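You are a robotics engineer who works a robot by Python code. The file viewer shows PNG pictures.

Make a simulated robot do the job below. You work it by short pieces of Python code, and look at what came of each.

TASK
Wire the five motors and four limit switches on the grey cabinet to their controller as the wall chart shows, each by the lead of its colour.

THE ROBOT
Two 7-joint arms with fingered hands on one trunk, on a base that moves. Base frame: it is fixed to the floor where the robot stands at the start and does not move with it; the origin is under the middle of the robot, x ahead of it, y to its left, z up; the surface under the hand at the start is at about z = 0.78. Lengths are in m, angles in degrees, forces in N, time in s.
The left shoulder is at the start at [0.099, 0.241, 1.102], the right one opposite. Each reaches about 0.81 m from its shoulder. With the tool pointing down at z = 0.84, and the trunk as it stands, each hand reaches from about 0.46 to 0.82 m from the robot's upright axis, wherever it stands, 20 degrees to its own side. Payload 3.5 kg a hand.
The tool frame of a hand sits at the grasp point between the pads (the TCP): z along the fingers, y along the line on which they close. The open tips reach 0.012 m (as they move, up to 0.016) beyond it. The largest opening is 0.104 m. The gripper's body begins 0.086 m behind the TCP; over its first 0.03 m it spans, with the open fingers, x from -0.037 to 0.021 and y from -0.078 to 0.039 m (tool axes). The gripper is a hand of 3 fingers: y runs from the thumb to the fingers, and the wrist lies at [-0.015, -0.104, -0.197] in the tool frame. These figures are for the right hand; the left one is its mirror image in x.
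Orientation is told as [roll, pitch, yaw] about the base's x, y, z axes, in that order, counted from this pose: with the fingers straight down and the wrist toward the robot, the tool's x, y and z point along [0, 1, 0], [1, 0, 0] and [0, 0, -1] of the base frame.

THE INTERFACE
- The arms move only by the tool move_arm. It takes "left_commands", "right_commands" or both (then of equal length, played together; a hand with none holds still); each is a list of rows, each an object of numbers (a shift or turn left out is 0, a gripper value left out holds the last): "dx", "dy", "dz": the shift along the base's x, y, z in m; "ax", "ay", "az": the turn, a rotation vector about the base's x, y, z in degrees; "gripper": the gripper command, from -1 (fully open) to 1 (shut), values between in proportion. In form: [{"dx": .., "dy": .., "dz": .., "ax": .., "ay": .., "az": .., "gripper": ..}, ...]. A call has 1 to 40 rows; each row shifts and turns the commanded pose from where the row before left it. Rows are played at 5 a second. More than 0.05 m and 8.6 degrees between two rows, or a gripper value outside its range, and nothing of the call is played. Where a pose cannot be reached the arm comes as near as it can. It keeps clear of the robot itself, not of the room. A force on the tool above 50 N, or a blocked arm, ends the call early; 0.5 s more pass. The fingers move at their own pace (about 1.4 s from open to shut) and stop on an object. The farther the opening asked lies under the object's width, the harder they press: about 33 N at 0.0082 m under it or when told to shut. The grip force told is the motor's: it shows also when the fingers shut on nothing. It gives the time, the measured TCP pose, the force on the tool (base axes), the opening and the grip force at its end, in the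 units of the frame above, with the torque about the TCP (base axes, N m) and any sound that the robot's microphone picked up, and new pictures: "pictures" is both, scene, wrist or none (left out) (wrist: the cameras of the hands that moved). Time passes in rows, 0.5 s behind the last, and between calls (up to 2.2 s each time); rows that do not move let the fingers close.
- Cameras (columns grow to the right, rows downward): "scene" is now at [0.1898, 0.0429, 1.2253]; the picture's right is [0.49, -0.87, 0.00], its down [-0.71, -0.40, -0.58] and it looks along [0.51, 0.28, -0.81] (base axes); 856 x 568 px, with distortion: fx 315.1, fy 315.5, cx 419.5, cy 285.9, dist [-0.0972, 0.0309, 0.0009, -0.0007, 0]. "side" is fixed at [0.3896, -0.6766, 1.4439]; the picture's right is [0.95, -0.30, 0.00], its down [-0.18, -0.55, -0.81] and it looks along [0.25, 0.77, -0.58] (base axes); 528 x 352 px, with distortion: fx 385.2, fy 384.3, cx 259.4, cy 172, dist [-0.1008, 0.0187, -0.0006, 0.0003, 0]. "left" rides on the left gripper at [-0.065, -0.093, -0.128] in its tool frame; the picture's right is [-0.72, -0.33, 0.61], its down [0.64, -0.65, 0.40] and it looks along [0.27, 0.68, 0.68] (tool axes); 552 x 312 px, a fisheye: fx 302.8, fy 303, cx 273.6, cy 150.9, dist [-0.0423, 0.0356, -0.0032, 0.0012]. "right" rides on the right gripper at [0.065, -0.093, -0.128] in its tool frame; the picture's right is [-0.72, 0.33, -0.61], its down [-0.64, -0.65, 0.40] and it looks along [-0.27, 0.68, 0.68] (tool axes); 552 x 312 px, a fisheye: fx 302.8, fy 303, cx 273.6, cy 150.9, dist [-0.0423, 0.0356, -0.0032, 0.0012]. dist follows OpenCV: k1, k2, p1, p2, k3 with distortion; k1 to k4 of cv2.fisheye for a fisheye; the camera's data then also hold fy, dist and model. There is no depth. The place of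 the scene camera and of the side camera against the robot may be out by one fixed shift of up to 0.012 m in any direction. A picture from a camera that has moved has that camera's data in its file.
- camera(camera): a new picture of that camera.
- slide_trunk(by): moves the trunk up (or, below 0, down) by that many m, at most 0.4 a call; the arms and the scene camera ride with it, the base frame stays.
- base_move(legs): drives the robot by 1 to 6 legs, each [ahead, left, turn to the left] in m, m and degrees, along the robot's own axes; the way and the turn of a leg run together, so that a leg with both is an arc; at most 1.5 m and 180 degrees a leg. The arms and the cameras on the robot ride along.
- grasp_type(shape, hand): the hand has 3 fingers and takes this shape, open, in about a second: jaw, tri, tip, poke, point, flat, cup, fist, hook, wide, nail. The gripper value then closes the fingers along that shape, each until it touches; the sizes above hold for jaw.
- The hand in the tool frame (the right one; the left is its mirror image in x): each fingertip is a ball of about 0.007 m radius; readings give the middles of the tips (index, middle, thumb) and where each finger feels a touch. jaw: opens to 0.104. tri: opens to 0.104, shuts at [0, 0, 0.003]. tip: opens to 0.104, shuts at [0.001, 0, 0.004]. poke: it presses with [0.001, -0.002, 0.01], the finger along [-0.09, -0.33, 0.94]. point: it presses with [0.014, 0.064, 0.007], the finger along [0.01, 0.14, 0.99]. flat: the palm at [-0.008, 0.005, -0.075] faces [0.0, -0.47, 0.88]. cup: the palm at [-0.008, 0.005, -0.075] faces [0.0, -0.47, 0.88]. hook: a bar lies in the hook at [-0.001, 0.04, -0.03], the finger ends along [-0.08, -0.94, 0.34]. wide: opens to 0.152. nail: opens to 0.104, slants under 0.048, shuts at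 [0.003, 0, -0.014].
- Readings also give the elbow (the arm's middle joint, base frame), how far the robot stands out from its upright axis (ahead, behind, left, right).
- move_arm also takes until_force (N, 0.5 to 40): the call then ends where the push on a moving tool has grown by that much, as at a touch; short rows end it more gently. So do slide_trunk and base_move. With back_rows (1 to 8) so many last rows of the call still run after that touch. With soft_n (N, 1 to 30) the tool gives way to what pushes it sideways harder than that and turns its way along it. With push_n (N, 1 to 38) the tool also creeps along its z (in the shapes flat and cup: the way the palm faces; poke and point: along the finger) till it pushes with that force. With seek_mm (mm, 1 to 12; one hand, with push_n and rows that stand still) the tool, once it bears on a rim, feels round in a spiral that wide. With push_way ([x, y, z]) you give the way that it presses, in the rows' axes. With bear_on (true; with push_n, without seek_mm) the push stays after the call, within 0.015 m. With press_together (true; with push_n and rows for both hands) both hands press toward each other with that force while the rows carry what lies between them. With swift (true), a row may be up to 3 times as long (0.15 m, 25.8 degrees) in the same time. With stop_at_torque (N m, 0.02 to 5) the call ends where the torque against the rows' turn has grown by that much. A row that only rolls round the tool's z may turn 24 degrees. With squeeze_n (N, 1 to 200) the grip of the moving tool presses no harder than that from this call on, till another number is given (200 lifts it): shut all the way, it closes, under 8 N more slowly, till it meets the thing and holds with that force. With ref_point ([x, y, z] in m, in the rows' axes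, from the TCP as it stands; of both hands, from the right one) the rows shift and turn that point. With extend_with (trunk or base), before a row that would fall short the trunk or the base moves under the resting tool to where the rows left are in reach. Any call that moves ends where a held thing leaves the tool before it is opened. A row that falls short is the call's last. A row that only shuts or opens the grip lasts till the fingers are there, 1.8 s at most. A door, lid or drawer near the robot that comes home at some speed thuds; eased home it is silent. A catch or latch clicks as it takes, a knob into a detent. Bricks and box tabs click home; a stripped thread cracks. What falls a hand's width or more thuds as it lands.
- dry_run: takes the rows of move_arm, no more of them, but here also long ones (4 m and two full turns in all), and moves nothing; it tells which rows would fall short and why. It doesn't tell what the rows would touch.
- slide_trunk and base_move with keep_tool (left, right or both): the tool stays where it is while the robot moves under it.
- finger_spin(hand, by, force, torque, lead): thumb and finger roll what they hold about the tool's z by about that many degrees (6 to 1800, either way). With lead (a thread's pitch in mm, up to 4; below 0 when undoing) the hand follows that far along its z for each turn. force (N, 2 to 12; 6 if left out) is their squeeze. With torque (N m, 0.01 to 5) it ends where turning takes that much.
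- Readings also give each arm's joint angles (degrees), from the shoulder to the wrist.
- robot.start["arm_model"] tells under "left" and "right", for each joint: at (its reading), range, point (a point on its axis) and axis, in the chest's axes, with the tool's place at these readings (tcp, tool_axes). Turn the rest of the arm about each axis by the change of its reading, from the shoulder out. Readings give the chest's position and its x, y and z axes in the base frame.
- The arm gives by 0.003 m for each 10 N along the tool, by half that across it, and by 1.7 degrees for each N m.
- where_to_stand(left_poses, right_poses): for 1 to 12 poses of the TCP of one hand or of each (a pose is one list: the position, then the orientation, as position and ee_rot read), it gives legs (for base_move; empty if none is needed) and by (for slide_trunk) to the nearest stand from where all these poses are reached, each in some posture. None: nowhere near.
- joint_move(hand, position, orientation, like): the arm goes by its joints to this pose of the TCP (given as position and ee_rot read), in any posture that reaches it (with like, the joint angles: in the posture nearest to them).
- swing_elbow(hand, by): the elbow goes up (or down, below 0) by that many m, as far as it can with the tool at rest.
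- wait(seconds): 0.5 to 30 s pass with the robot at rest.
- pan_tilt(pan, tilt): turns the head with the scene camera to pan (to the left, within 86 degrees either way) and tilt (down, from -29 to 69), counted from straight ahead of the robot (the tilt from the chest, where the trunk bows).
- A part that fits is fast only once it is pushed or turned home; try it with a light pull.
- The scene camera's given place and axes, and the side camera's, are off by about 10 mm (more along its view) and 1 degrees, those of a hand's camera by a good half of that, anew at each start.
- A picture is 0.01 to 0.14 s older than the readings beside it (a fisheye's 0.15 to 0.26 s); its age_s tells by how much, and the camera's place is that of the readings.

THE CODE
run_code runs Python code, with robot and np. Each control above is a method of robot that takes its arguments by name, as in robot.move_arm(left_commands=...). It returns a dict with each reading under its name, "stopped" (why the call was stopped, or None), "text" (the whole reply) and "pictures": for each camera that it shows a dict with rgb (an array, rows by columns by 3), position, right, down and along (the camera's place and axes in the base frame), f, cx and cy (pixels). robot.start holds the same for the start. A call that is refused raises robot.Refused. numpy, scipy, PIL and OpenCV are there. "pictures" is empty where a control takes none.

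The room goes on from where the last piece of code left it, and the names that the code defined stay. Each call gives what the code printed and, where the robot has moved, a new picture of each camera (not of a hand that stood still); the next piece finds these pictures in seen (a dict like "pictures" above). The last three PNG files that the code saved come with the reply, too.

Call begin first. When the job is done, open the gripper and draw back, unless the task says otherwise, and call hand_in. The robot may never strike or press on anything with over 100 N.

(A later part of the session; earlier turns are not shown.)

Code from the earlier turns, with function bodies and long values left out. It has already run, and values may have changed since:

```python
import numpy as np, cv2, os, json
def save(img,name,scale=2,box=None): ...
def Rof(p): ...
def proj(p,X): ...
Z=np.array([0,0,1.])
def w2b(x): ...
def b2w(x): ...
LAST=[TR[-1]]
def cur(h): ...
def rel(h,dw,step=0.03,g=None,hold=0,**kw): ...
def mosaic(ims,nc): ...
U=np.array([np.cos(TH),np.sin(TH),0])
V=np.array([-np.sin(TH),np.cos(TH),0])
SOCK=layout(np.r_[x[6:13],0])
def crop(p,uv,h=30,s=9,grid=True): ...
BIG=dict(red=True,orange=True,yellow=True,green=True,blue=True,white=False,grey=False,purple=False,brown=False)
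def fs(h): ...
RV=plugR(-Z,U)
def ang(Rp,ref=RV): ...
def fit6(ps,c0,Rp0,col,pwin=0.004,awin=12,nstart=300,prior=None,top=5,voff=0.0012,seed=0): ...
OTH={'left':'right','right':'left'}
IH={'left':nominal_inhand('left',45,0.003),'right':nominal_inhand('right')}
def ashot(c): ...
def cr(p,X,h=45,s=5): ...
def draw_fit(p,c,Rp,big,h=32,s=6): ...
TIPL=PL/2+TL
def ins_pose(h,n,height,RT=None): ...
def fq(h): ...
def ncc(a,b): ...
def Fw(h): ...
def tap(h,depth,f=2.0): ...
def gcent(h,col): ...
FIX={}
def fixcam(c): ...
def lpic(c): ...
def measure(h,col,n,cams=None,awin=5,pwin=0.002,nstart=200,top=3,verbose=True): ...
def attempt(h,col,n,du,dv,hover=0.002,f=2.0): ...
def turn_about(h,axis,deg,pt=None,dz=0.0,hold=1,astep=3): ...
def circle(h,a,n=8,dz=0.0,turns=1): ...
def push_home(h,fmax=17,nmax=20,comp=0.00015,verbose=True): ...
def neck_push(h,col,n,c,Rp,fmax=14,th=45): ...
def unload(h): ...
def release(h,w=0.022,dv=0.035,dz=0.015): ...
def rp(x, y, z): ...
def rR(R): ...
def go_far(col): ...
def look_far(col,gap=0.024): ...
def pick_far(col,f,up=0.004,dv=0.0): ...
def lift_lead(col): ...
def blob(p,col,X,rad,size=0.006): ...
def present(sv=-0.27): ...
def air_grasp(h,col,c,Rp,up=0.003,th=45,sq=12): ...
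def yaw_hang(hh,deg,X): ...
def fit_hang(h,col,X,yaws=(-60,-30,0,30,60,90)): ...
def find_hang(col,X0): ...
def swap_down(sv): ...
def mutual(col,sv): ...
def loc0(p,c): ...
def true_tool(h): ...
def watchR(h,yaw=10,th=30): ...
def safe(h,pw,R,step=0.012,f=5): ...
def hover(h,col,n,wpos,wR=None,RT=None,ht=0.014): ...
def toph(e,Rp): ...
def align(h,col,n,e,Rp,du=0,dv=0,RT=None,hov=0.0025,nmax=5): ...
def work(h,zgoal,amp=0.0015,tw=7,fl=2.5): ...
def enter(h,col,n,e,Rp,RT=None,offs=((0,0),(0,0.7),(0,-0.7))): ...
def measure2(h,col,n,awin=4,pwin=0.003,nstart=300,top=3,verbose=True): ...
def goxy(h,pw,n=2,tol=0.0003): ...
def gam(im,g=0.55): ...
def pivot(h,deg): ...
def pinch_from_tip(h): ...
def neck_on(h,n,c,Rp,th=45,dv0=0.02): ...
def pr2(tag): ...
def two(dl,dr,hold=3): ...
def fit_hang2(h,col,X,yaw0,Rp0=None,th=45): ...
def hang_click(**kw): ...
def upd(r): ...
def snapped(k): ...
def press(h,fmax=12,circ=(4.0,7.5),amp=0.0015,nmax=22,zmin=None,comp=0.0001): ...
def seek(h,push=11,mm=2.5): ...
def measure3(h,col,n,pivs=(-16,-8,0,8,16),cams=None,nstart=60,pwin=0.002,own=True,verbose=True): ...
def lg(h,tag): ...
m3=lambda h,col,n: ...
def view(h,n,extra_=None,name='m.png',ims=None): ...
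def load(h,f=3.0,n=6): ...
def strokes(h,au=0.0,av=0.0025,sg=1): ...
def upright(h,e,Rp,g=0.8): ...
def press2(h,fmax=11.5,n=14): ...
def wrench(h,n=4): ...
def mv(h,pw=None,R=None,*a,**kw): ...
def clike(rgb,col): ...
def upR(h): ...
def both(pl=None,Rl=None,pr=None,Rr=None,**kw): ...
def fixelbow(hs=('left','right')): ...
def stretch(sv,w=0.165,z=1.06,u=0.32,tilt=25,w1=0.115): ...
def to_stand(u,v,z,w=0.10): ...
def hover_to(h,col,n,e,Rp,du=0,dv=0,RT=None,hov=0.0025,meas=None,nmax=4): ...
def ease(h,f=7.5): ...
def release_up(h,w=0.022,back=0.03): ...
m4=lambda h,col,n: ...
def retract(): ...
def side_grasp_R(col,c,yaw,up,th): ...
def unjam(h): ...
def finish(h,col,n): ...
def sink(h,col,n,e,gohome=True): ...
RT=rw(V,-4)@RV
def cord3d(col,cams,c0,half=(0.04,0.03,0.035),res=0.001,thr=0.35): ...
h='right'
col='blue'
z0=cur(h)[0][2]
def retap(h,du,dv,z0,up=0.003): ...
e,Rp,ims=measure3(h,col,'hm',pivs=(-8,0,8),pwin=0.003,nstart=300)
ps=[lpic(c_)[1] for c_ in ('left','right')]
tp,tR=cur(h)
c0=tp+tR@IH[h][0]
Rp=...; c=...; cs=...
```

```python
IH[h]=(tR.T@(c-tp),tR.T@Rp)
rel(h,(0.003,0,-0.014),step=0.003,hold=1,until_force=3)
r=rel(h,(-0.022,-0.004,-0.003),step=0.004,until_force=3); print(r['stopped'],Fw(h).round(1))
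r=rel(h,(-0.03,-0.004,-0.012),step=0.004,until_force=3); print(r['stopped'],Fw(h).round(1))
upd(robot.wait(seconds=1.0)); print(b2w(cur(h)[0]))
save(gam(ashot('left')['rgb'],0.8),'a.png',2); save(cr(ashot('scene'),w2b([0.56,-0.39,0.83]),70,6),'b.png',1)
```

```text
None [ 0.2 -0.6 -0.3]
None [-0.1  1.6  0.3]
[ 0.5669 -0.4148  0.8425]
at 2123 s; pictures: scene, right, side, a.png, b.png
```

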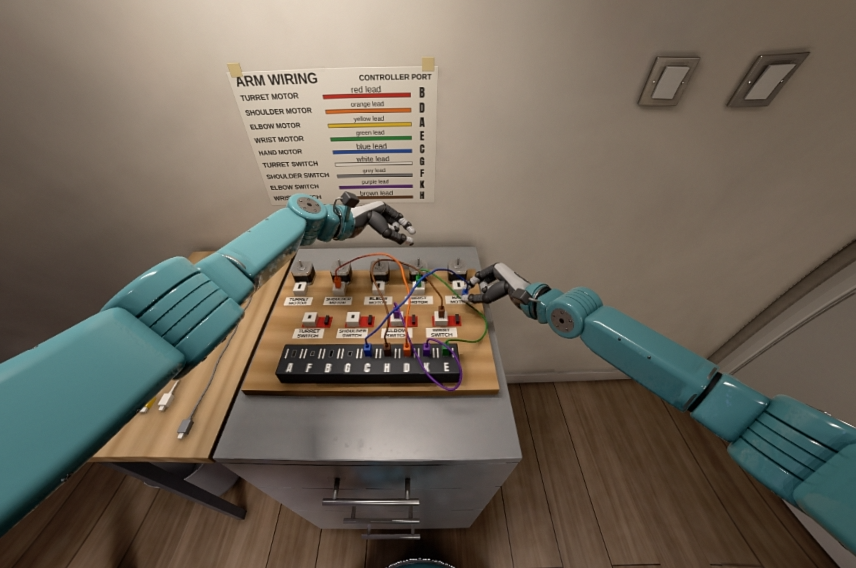

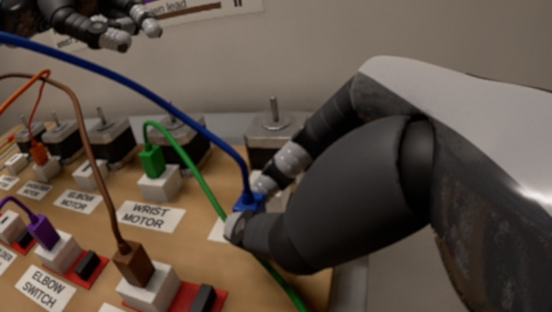

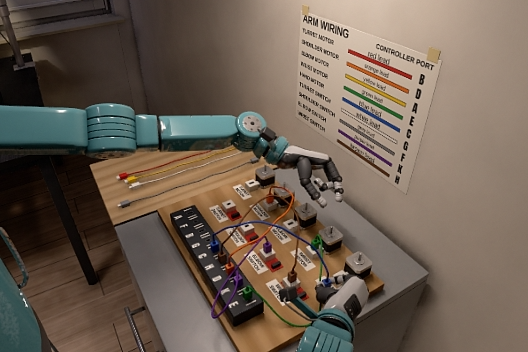

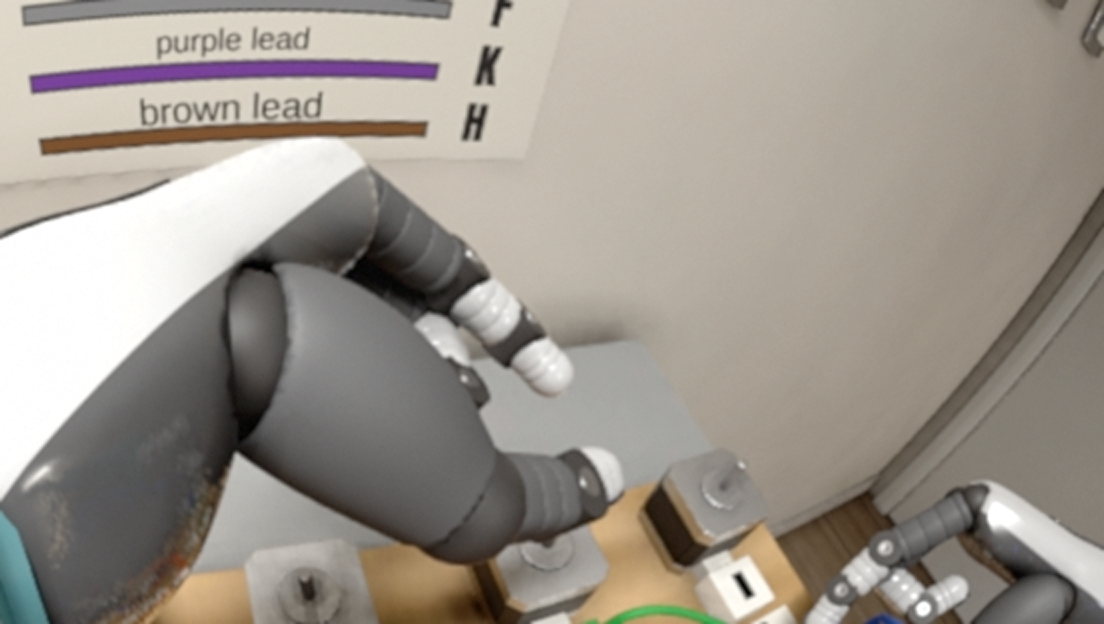

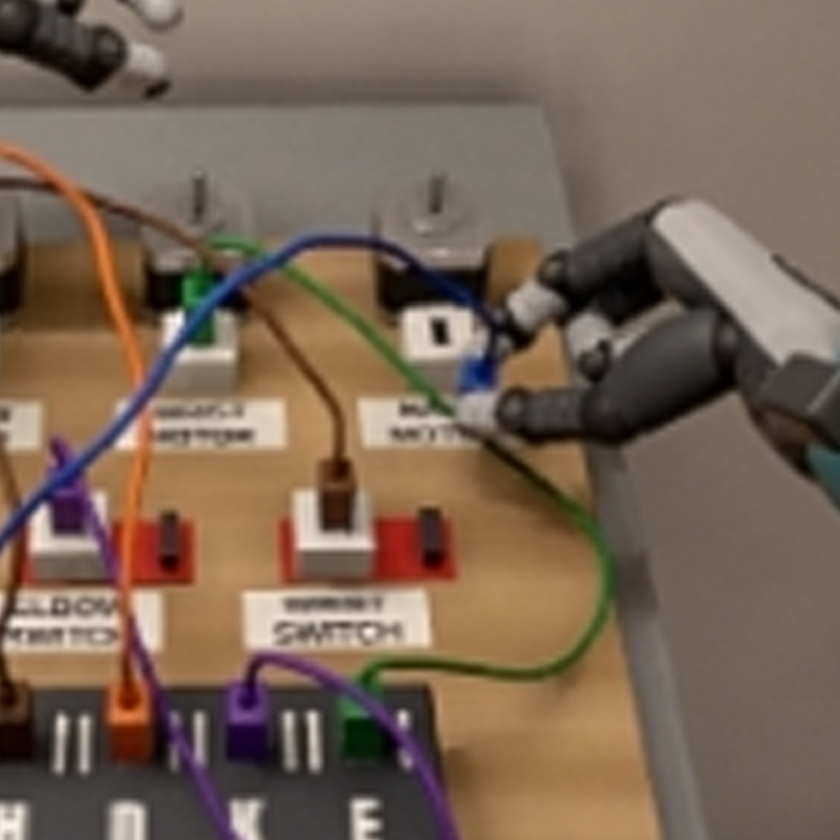

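```python
r=rel(h,(0.006,0,0.035),step=0.006,until_force=3); print(r['stopped'])
pw,R=ins_pose(h,'hm',0.012,RT); 
mv(h,pw+[0,0,0.02],R,step=0.01,hold=2); print(safe(h,pw,R,step=0.004,f=3))
upd(robot.wait(seconds=0.6))
e,Rp,ims=measure3(h,col,'hm',pivs=(-8,0,8),pwin=0.003,nstart=300); view(h,'hm',ims=ims)
```

```text
None
True
right hm tip [-1.2 -0.1 14.6] top [-1.1  1.  45.1] ang [-2.2  0.1  1.8] pinch 23.6 [-1, 5, 33] [(0.124, -2.2), (0.121, -1.5), (0.12, -1.0)]
at 2130 s; pictures: scene, right, side, m.png
```

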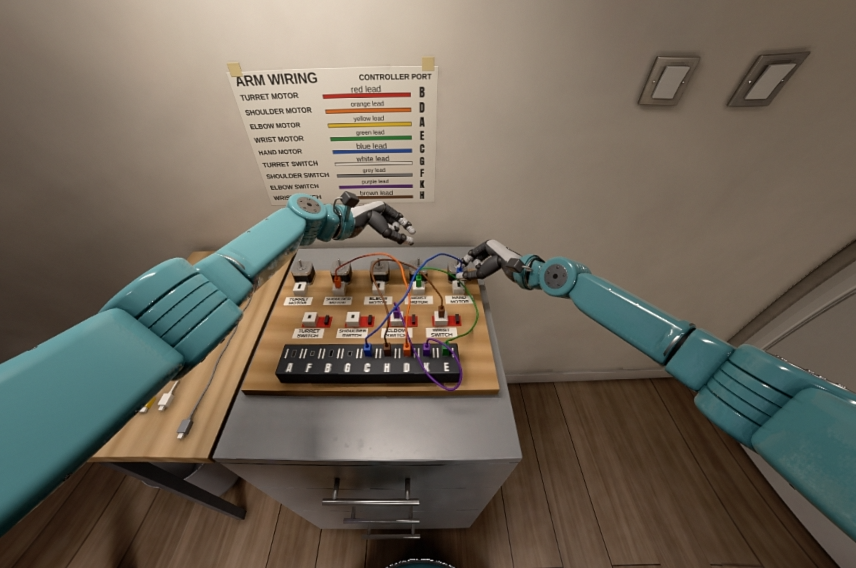

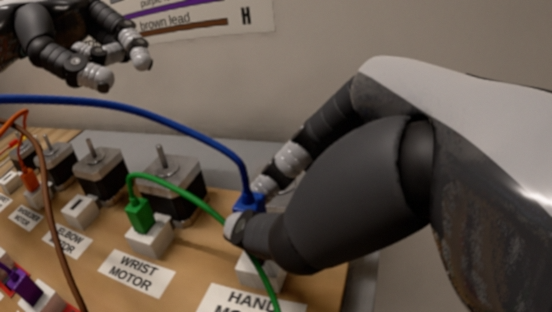

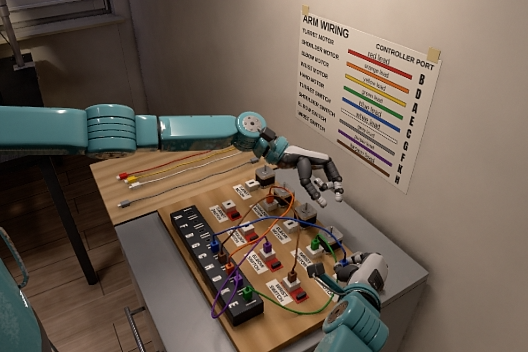

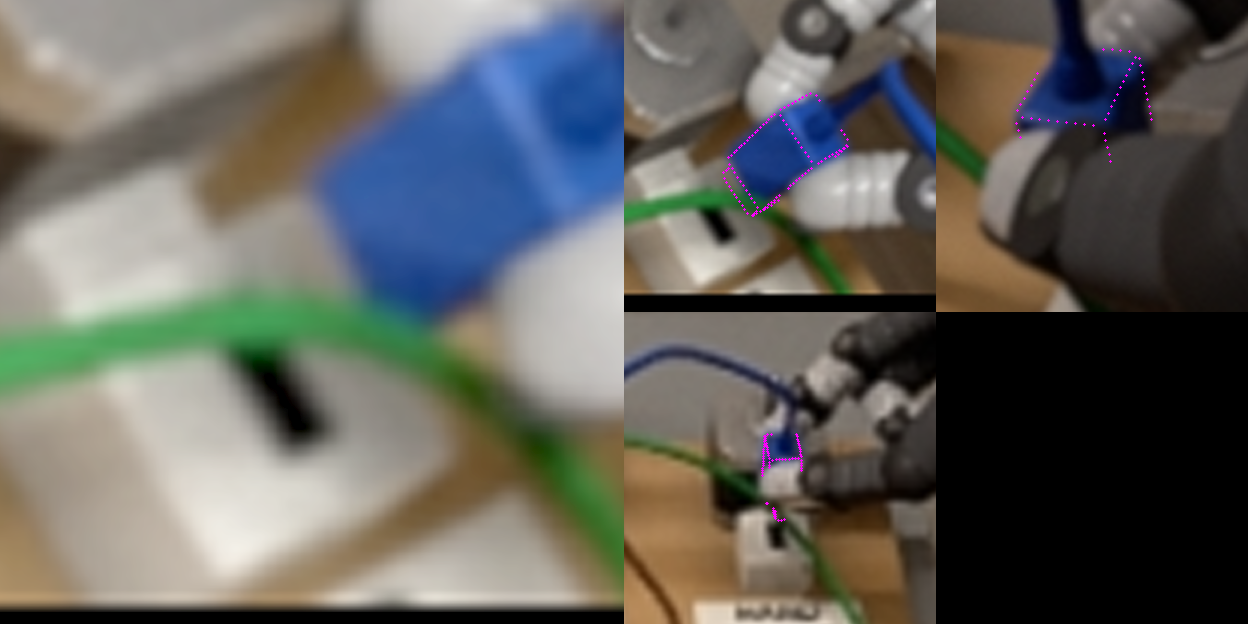

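```python
def slot_overlay(c,n,hh=20,s=20,L=0.0065,W=0.0024):
    p,q,k=lpic(c); S=w2b(SOCK[n]); im,x0,y0=crop(q,proj(q,S)[0],hh,s); im=gam(im,0.8).copy()
    pts=np.array([S+a*L*U+b*W*V for a,b in((1,1),(1,-1),(-1,-1),(-1,1))]); uv=proj(q,pts)
    cv2.polylines(im,[np.round((uv-[x0,y0])*s).astype(np.int32)],True,(255,0,255),1); return im
save(slot_overlay('left','hm'),'m.png',1)
```

```text
at 2130 s; pictures: m.png
```

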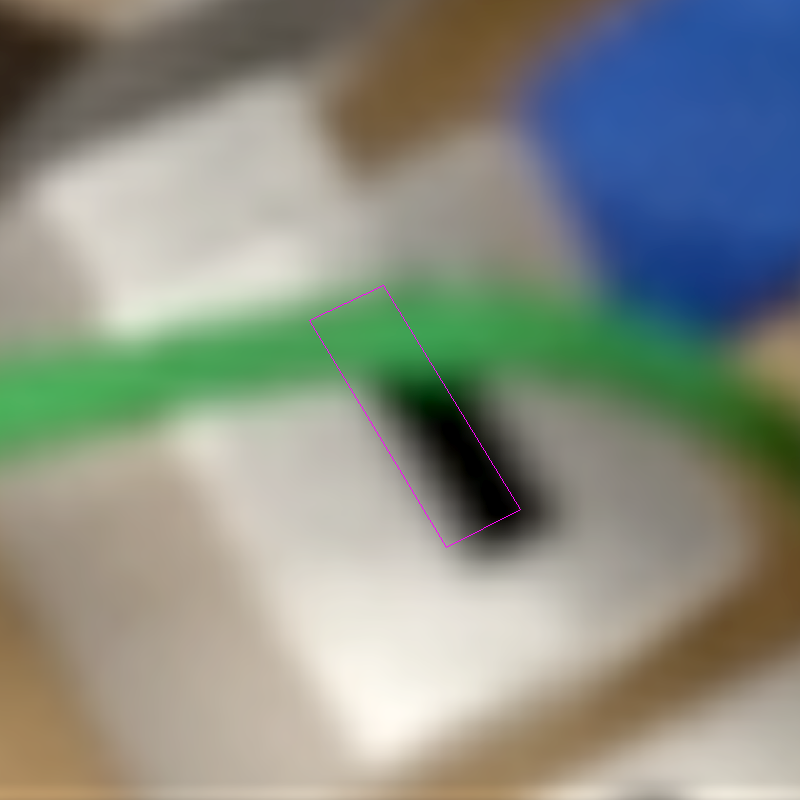

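```python
def shiftcam(c,du,dv):
    p0,R0,q=FIX[c]; q=dict(q); q['position']=q['position']+w2b([du*1e-3,dv*1e-3,0]); FIX[c]=(p0,R0,q)
shiftcam('left',1.8,1.6)
save(slot_overlay('left','hm',s=12),'a.png',1)
e,Rp,ims=measure3(h,col,'hm',pivs=(-8,0,8),pwin=0.003,nstart=300)
e,Rp,ims=measure3(h,col,'hm',pivs=(-4,4),pwin=0.002,nstart=300); view(h,'hm',ims=ims)
```

```text
right hm tip [ 0.7  0.7 13.5] top [ 0.6  1.5 44. ] ang [-1.5 -0.1  1.4] pinch 24.6 [-1, 5, 33] [(0.136, -1.5), (0.132, -2.0), (0.125, -1.4)]
right hm tip [ 0.9  0.7 13.5] top [ 0.8  1.4 44. ] ang [-1.2 -0.1  1.8] pinch 24.7 [-1, 5, 33] [(0.141, -1.2), (0.136, -1.8)]
at 2130 s; pictures: a.png, m.png
```

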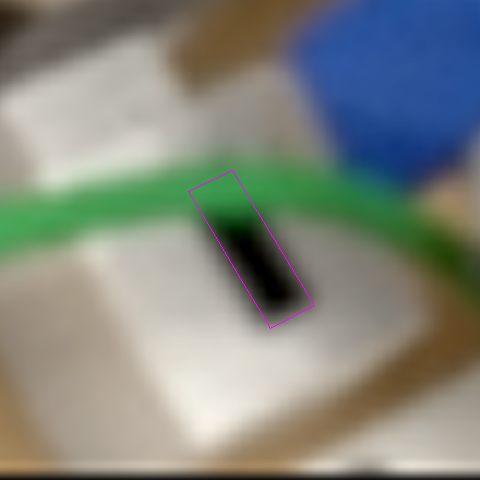

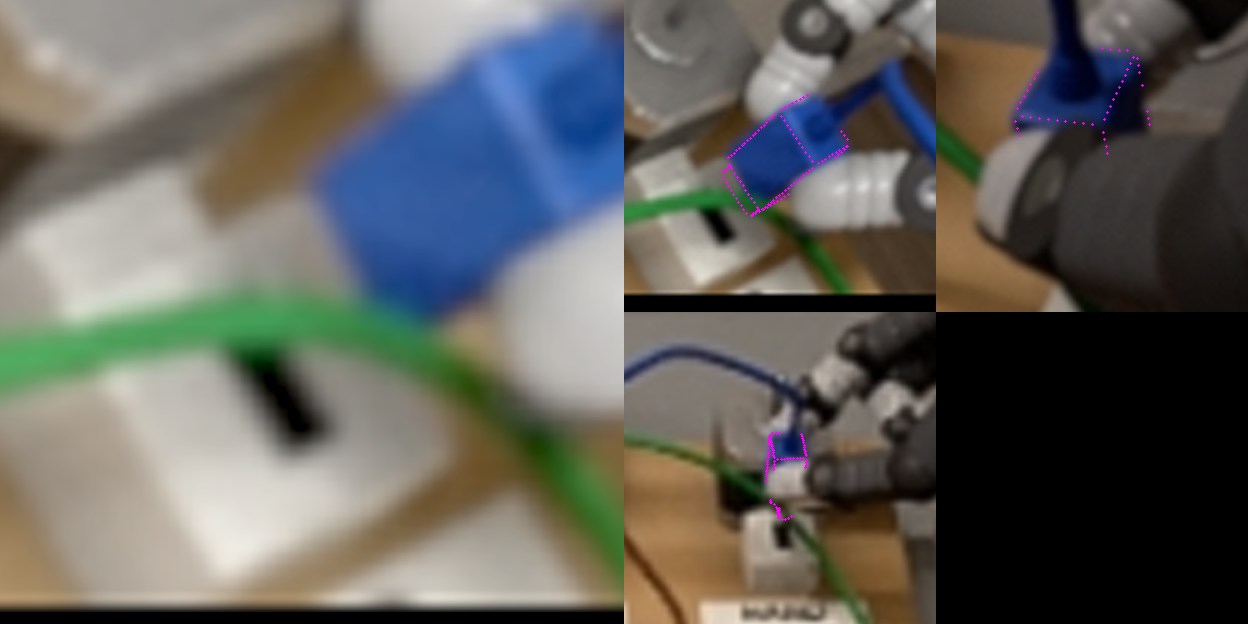

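```python
turn_about(h,V,-2,hold=1); turn_about(h,Z,-1.5,hold=1)
rel(h,(-0.0006,-0.0007,0),step=0.001,hold=3); z0=cur(h)[0][2]
rel(h,(0,0,-0.010),step=0.002,hold=3); print(Fw(h).round(1))
d,s_=tap(h,0.012,2.5); load(h,2.8); print('down %.1f'%((z0-cur(h)[0][2])*1e3),Fw(h).round(1))
e,Rp,ims=m3(h,col,'hm'); view(h,'hm',ims=ims)
```

```text
[-0.1  0.  -0.1]
down 15.2 [ 0.  -0.3  4.6]
right hm tip [-1.5 -0.5 -0.1] top [-2.8  0.8 30.4] ang [-2.4 -2.6 -1.1] pinch 22.4 [0, 5, 32] [(0.084, -2.4), (0.083, -2.5)]
at 2137 s; pictures: scene, right, side, m.png
```

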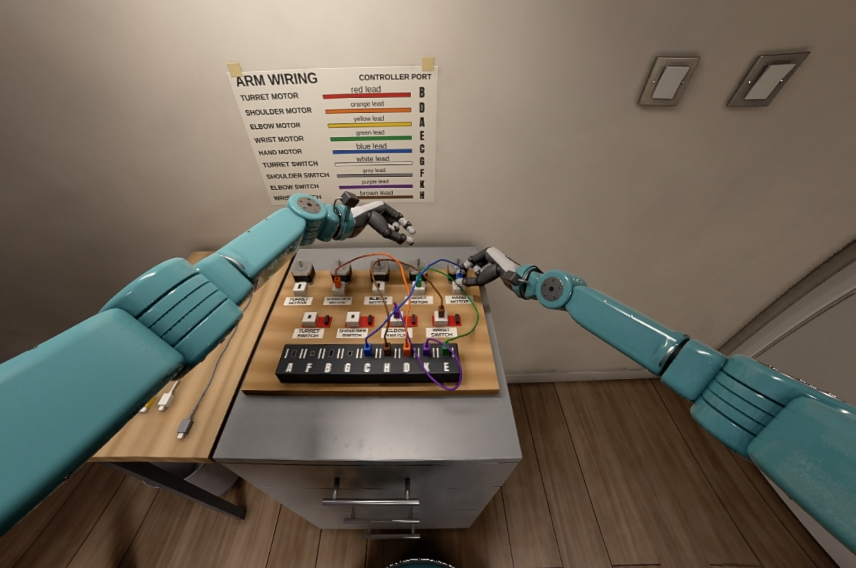

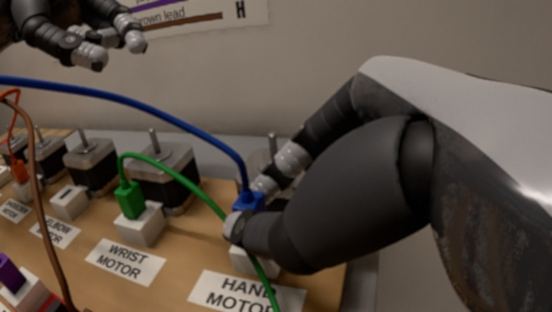

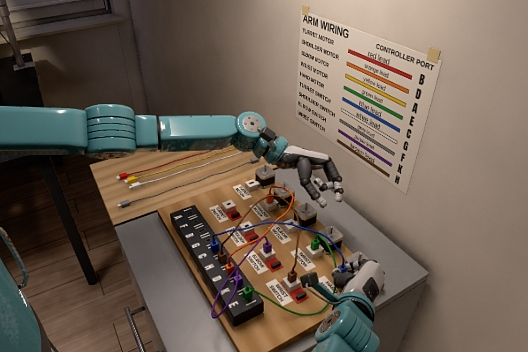

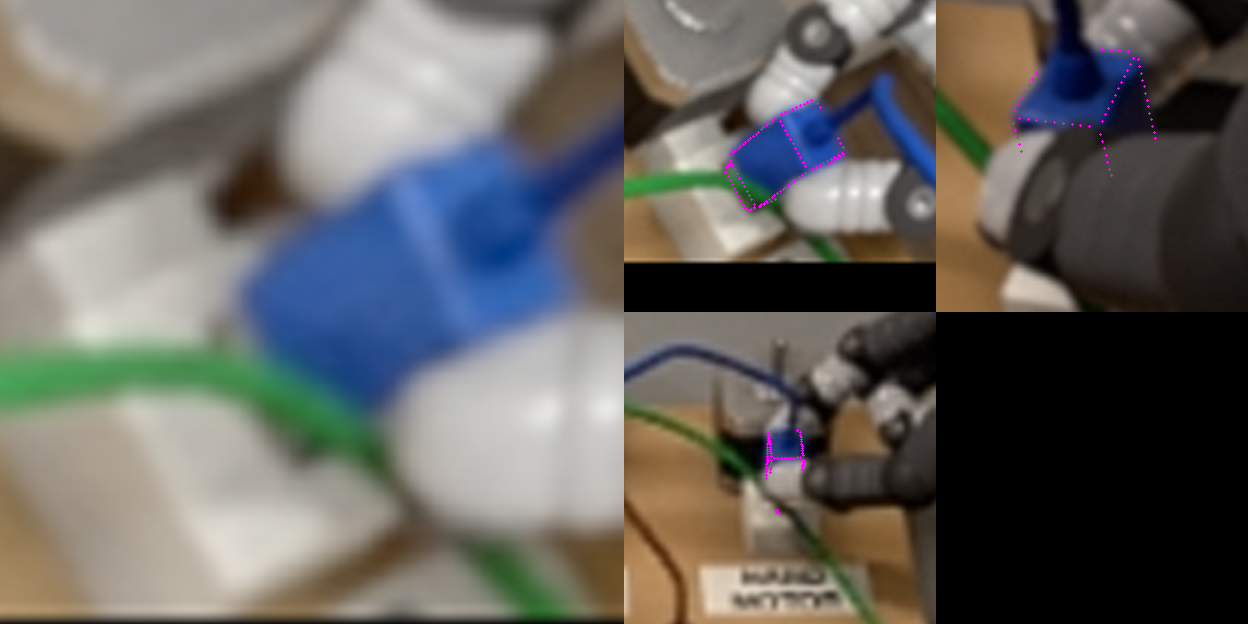

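```python
strokes(h,0,0.0025,1); load(h,4,3); print('down %.1f'%((z0-cur(h)[0][2])*1e3),Fw(h).round(1))
strokes(h,0.002,0,1); load(h,4,3); print('down %.1f'%((z0-cur(h)[0][2])*1e3),Fw(h).round(1))
e,Rp,ims=m4(h,col,'hm'); view(h,'hm',ims=ims)
```

```text
strokes [[0.8, -1.0, 4.4], [0.7, 0.6, 2.3], [0.7, -0.7, 4.5]]
down 14.8 [ 0.7 -0.7  4.5]
strokes [[-0.8, -0.4, 4.0], [1.7, -0.1, 3.0], [1.0, -0.7, 5.3]]
down 14.0 [ 1.  -0.7  5.3]
right hm tip [-0.3  0.1  0.5] top [-4.2 -0.2 30.7] ang [ 0.6 -7.3  0.1] pinch 23.3 [0, 5, 32] [(0.115, 0.6), (0.112, 0.4)]
at 2144 s; pictures: scene, side, m.png
```

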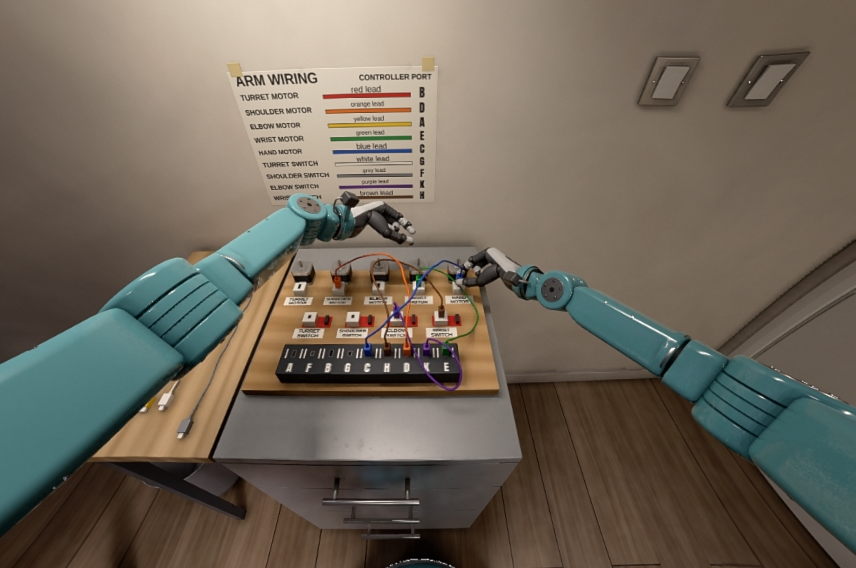

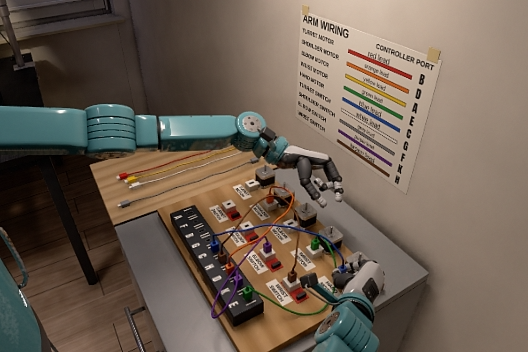

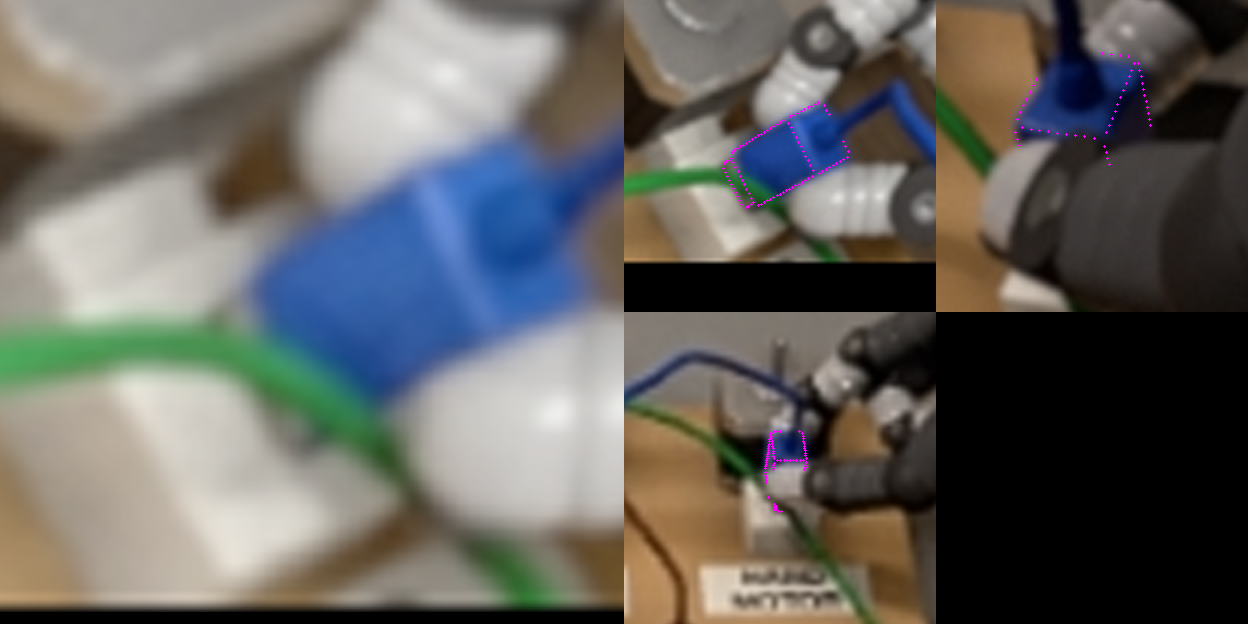

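```python
for k in range(2):
    turn_about(h,V,2.5,hold=3); print('down %.1f'%((z0-cur(h)[0][2])*1e3),Fw(h).round(1))
load(h,4,3); print('down %.1f'%((z0-cur(h)[0][2])*1e3),Fw(h).round(1))
e,Rp,ims=m4(h,col,'hm'); view(h,'hm',ims=ims); fq(h)
```

```text
down 15.3 [ 0.5 -0.6  4. ]
down 15.9 [ 0.8 -0.2  4. ]
down 15.9 [ 0.8 -0.2  4. ]
right hm tip [-0.1  0.  -0. ] top [-1.4  0.4 30.5] ang [-0.7 -2.5 -1.5] pinch 20.4 [0, 5, 33] [(0.028, -0.7), (0.027, -0.7)]
[ 0.6134 -0.4071  0.8439] F [ 0.8 -0.2  4. ] gap 0.0104 grip 11.8 x 0.0011 0.0027
at 2146 s; pictures: scene, right, side, m.png
```

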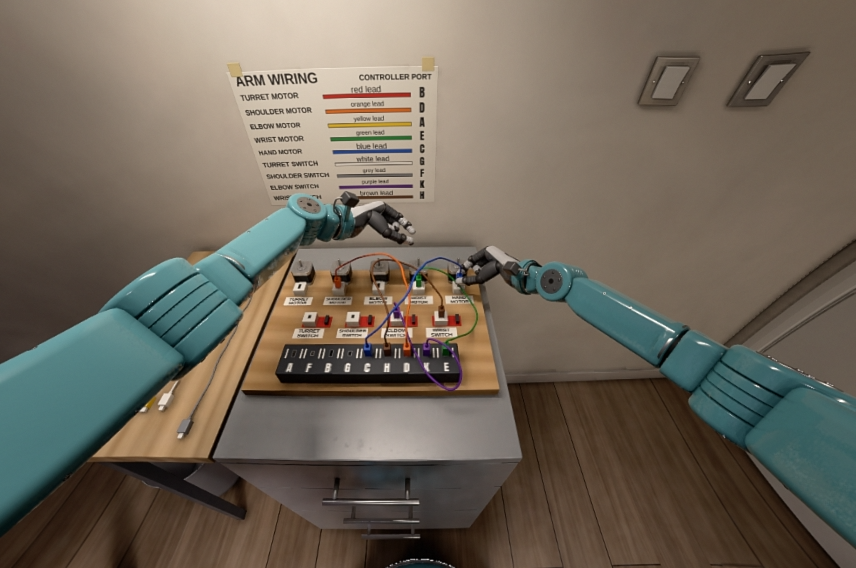

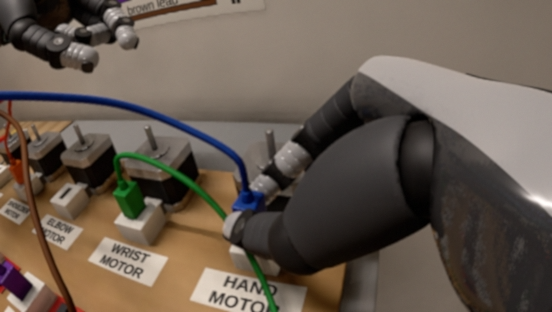

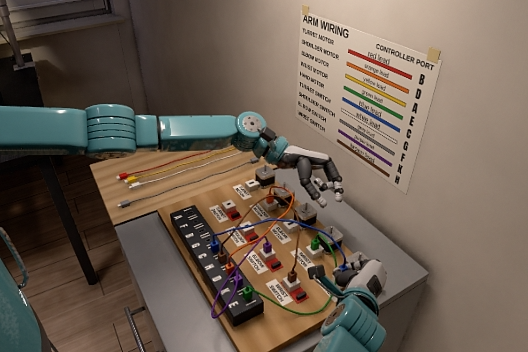

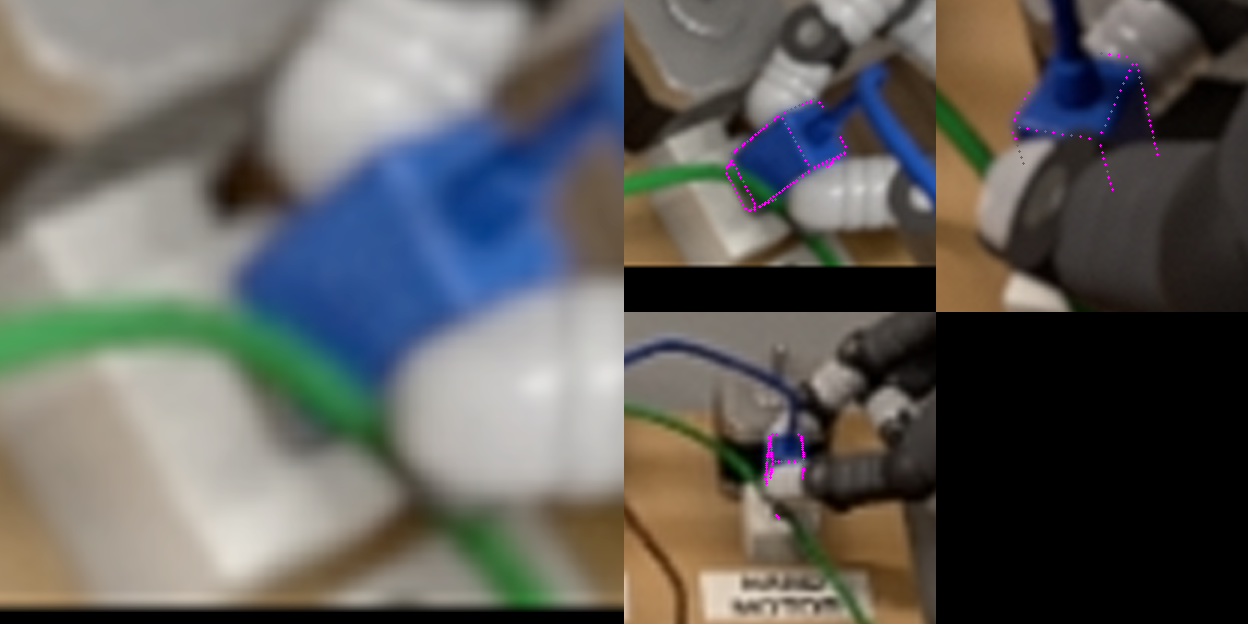

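```python
def dn(): print('down %.1f'%((z0-cur(h)[0][2])*1e3),Fw(h).round(1))
rel(h,(0.001,0,0),hold=3); dn()
strokes(h,0,0.0025,1); load(h,4,3); dn()
press2(h,fmax=6.5); dn()
e,Rp,ims=m4(h,col,'hm'); view(h,'hm',ims=ims); fs(h)
```

```text
down 15.5 [-0.8 -0.6  4.4]
strokes [[-0.4, -0.6, 3.9], [-0.6, 0.2, 2.3], [-1.4, -0.7, 3.5]]
down 15.1 [-0.6 -0.9  4.2]
press [(1.1, 5.4), (1.4, 7.2)] [-1.1 -1.1  7.2]
down 16.5 [-1.1 -1.1  7.2]
right hm tip [ 0.2  0.1 -0.2] top [ 0.4  0.3 30.3] ang [-0.3  0.4 -3. ] pinch 19.9 [0, 5, 33] [(0.015, -0.3), (0.015, -0.4)]
right p [ 0.6158 -0.4078  0.8433] F [-1.1 -1.1  7.2] gap 0.0105 grip 12.0 tips [0.0011, 0.0115, 0.0032] [0.0027, -0.0119, 0.0031] touch [[0.0003, 0.0081, 0.0037], None, [0.0024, -0.0069, 0.0034]]
at 2153 s; pictures: scene, side, m.png
```

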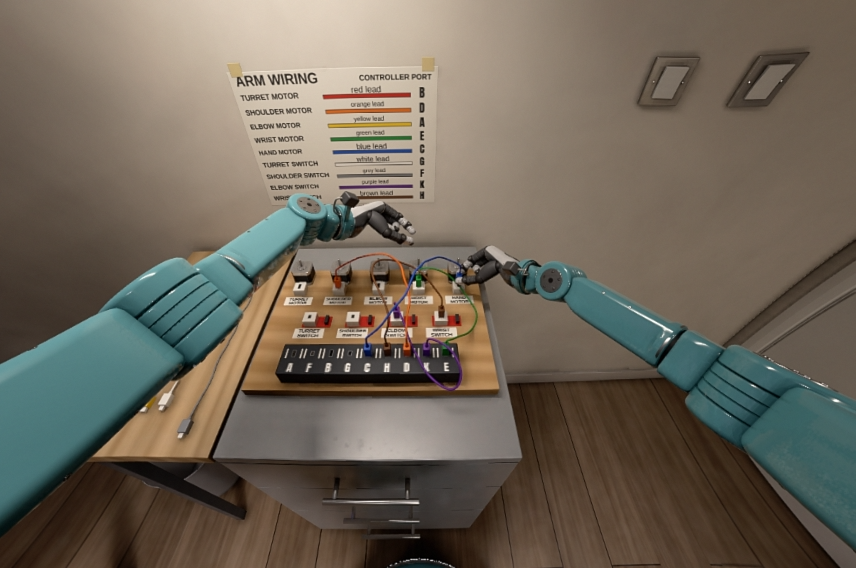

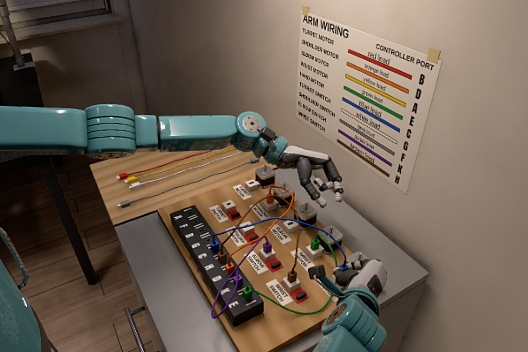

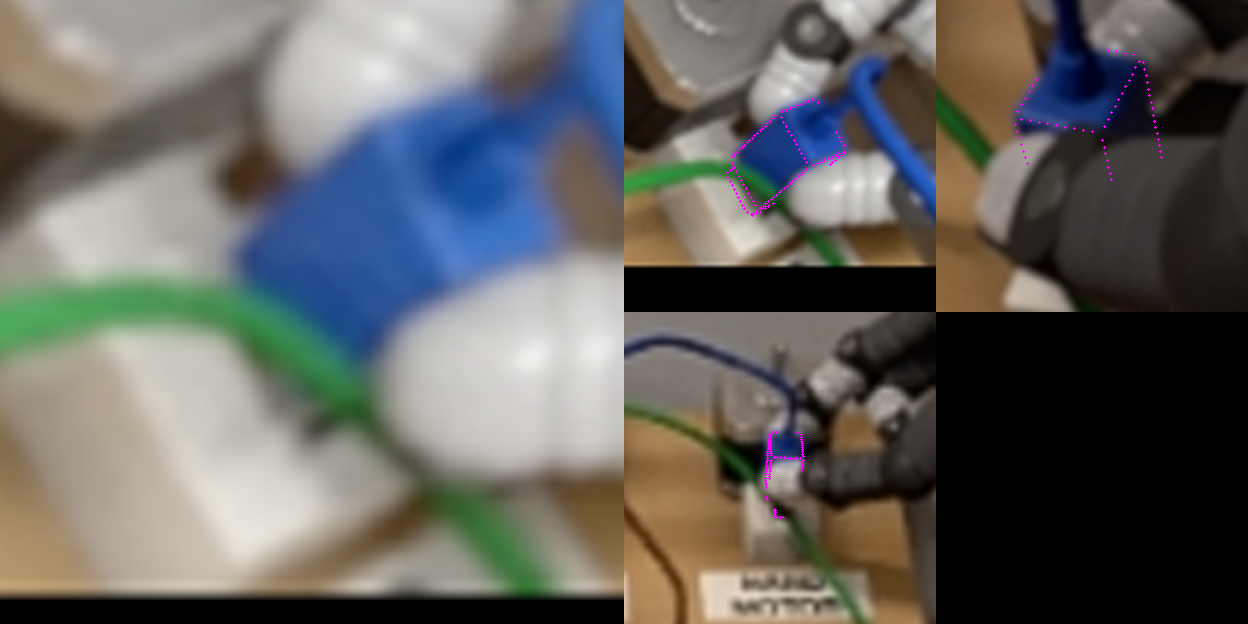

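```python
ease(h,4.5); upd(robot.wait(seconds=0.6)); dn()
p=ashot('left'); print((b2w(p['position']-FIX['left'][0])*1e3).round(2), lpic('left')[2])
a=slot_overlay('left','hm',hh=22,s=14); b=gam(cr(lpic('left')[1],w2b(SOCK['hm']),22,14),0.8)
save(np.hstack([a,b]),'m.png',1)
```

```text
down 16.0 [-0.7 -0.2  4.6]
[ 0.   -0.92  1.31] 0
at 2156 s; pictures: scene, side, m.png
```

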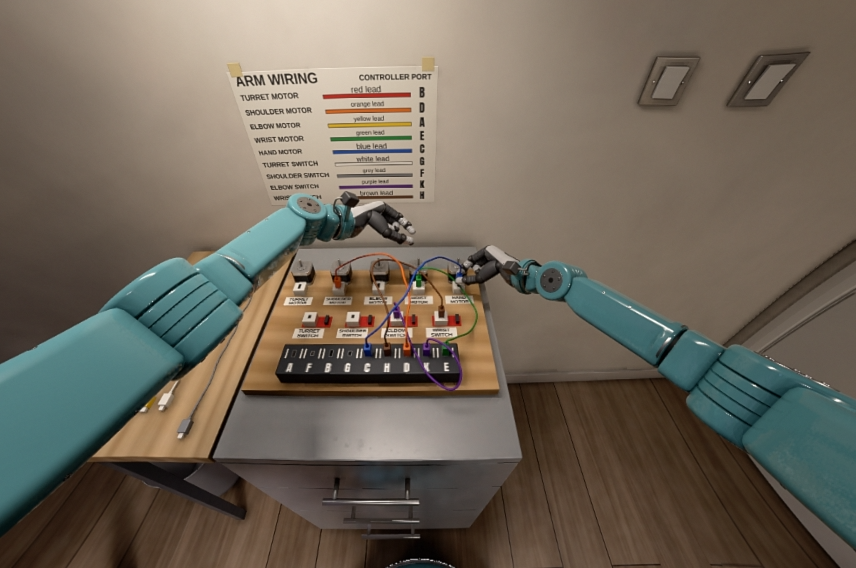

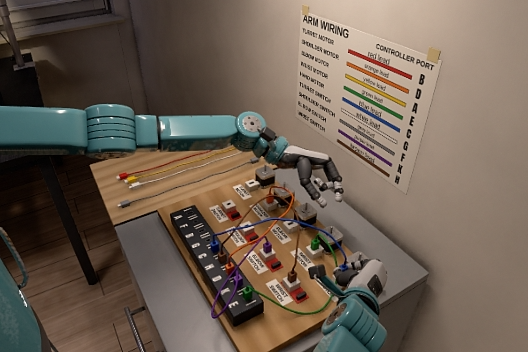

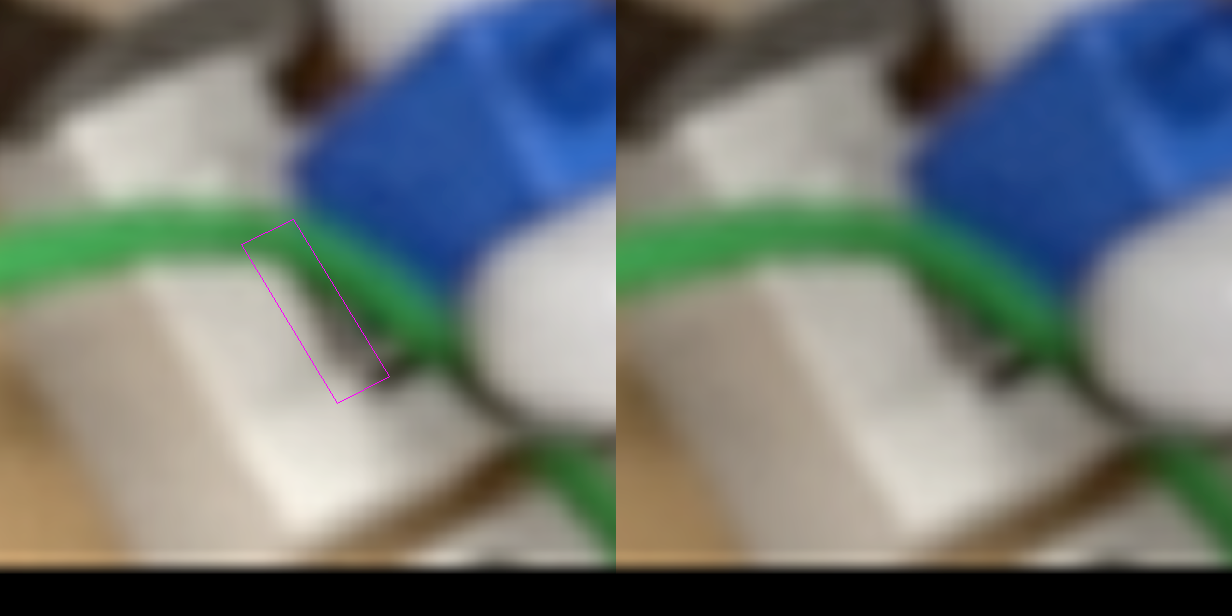

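```python
def lpic(c):
    p=ashot(c)
    if c in FIX and np.linalg.norm(FIX[c][0]-p['position'])<0.005 and np.abs(FIX[c][1]-Rof(p)).max()<0.015:
        p0,R0,q0=FIX[c]; q=dict(p); q['position']=p['position']+q0['position']-p0
        for k in('right','down','along'): q[k]=None
        D=Rof(q0)@R0.T if np.allclose(R0[:,0],R0[:,0]) and np.allclose(Rof(p)[:,0],p['right']) else Rof(q0).T@R0
        for k in('right','down','along'): q[k]=D@p[k]
        return p,q,-1
    q,x,k=loc0(p,c); return p,q,k
def refit(h,col,n,pwin=0.004,awin=10,nstart=1000,R0=None):
    ps=[lpic(c_)[1] for c_ in (OTH[h],h)]
    tp,tR=cur(h); c0=tp+tR@IH[h][0]
    c,Rp,cs,res=fit6(ps,c0,RV if R0 is None else R0,col,pwin=pwin,awin=awin,nstart=nstart,top=6,voff=0.0012)
    e=b2w(c+Rp[:,0]*TIPL)-SOCK[n]; IH[h]=(tR.T@(c-tp),tR.T@Rp)
    print('refit tip',(e*1e3).round(1),'ang',ang(Rp),'pinch %.1f'%pinch_from_tip(h),[r_[0] for r_ in res[:4]])
    return e,Rp,[draw_fit(p,c_,Rp,BIG[col],26,6) for p,c_ in zip(ps,cs)]
rel(h,(0,0,0.004),step=0.002,hold=1); rel(h,(0,0,0.016),step=0.003,hold=3); upd(robot.wait(seconds=0.5))
e,Rp,ims=refit(h,col,'hm'); save(np.hstack([slot_overlay('left','hm',hh=26,s=6)]+ims),'m.png',1)
print(LAST[0]['text'][:1500])
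```

```text
refit tip [ 2.9 -0.3 17. ] ang [-2.1 -2.1 -2.9] pinch 23.3 [0.03, 0.029, 0.028, 0.028]
time_s: 2158.8
left_position: [0.7102, -0.1367, 0.9252]
left_ee_rot: [-56.1, 0.4, 8.5]
left_contact_force: [0.8, -0.6, -0.9]
left_mean force: [0.08, -0.29, -0.05]
left_torque: [0.02, -0.02, 0.01]
left_finger_gap: 0.0221
left_grasp_force: 0.0
left_shape: tip
left_fingertips: [[-0.0012, 0.0181, 0.0038], [0.0084, -0.004, -0.0465], [0.0001, -0.0179, 0.0034]]
left_joint angles: [77.2, 2.8, -51.8, 19.8, 107.8, -41.3, -3.3]
left_elbow: [0.3098, -0.0055, 1.0861]
right_position: [0.6924, -0.2557, 0.8631]
right_ee_rot: [49.6, -6.1, 8.6]
right_contact_force: [-0.6, 0.1, 0.0]
right_mean force: [0.19, -0.19, -0.11]
right_torque: [0.01, -0.02, -0.01]
right_finger_gap: 0.0104
right_grasp_force: 11.6
right_shape: tip
right_fingertips: [[0.0011, 0.0115, 0.0032], [-0.0076, -0.0033, -0.0592], [0.0024, -0.0121, 0.003]]
right_touch: [[0.0011, 0.0075, 0.0046], -, [0.0022, -0.0077, 0.0031]]
right_joint angles: [61.7, 29.1, -63.8, 64.5, 80.7, -20.2, 33.5]
right_elbow: [0.3864, -0.6016, 1.0208]
trunk travel left (down, up): [-0.275, 0.479]
robot x, y, heading: [0.008, -0.3143, 12.9]
stands out: [0.771, 0.24, 0.308, 0.44]
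chest position: [0.0619, -0.2998, 1.1804]
chest axes: [[0.964, 0.2207, -0.1485], [-0.2231, 0.9748, 0.0], [0.1448, 0.0331, 0.9889]]
head pan, tilt: [-0.1, 45.0]
at 2159 s; pictures: scene, right, side, m.png
```

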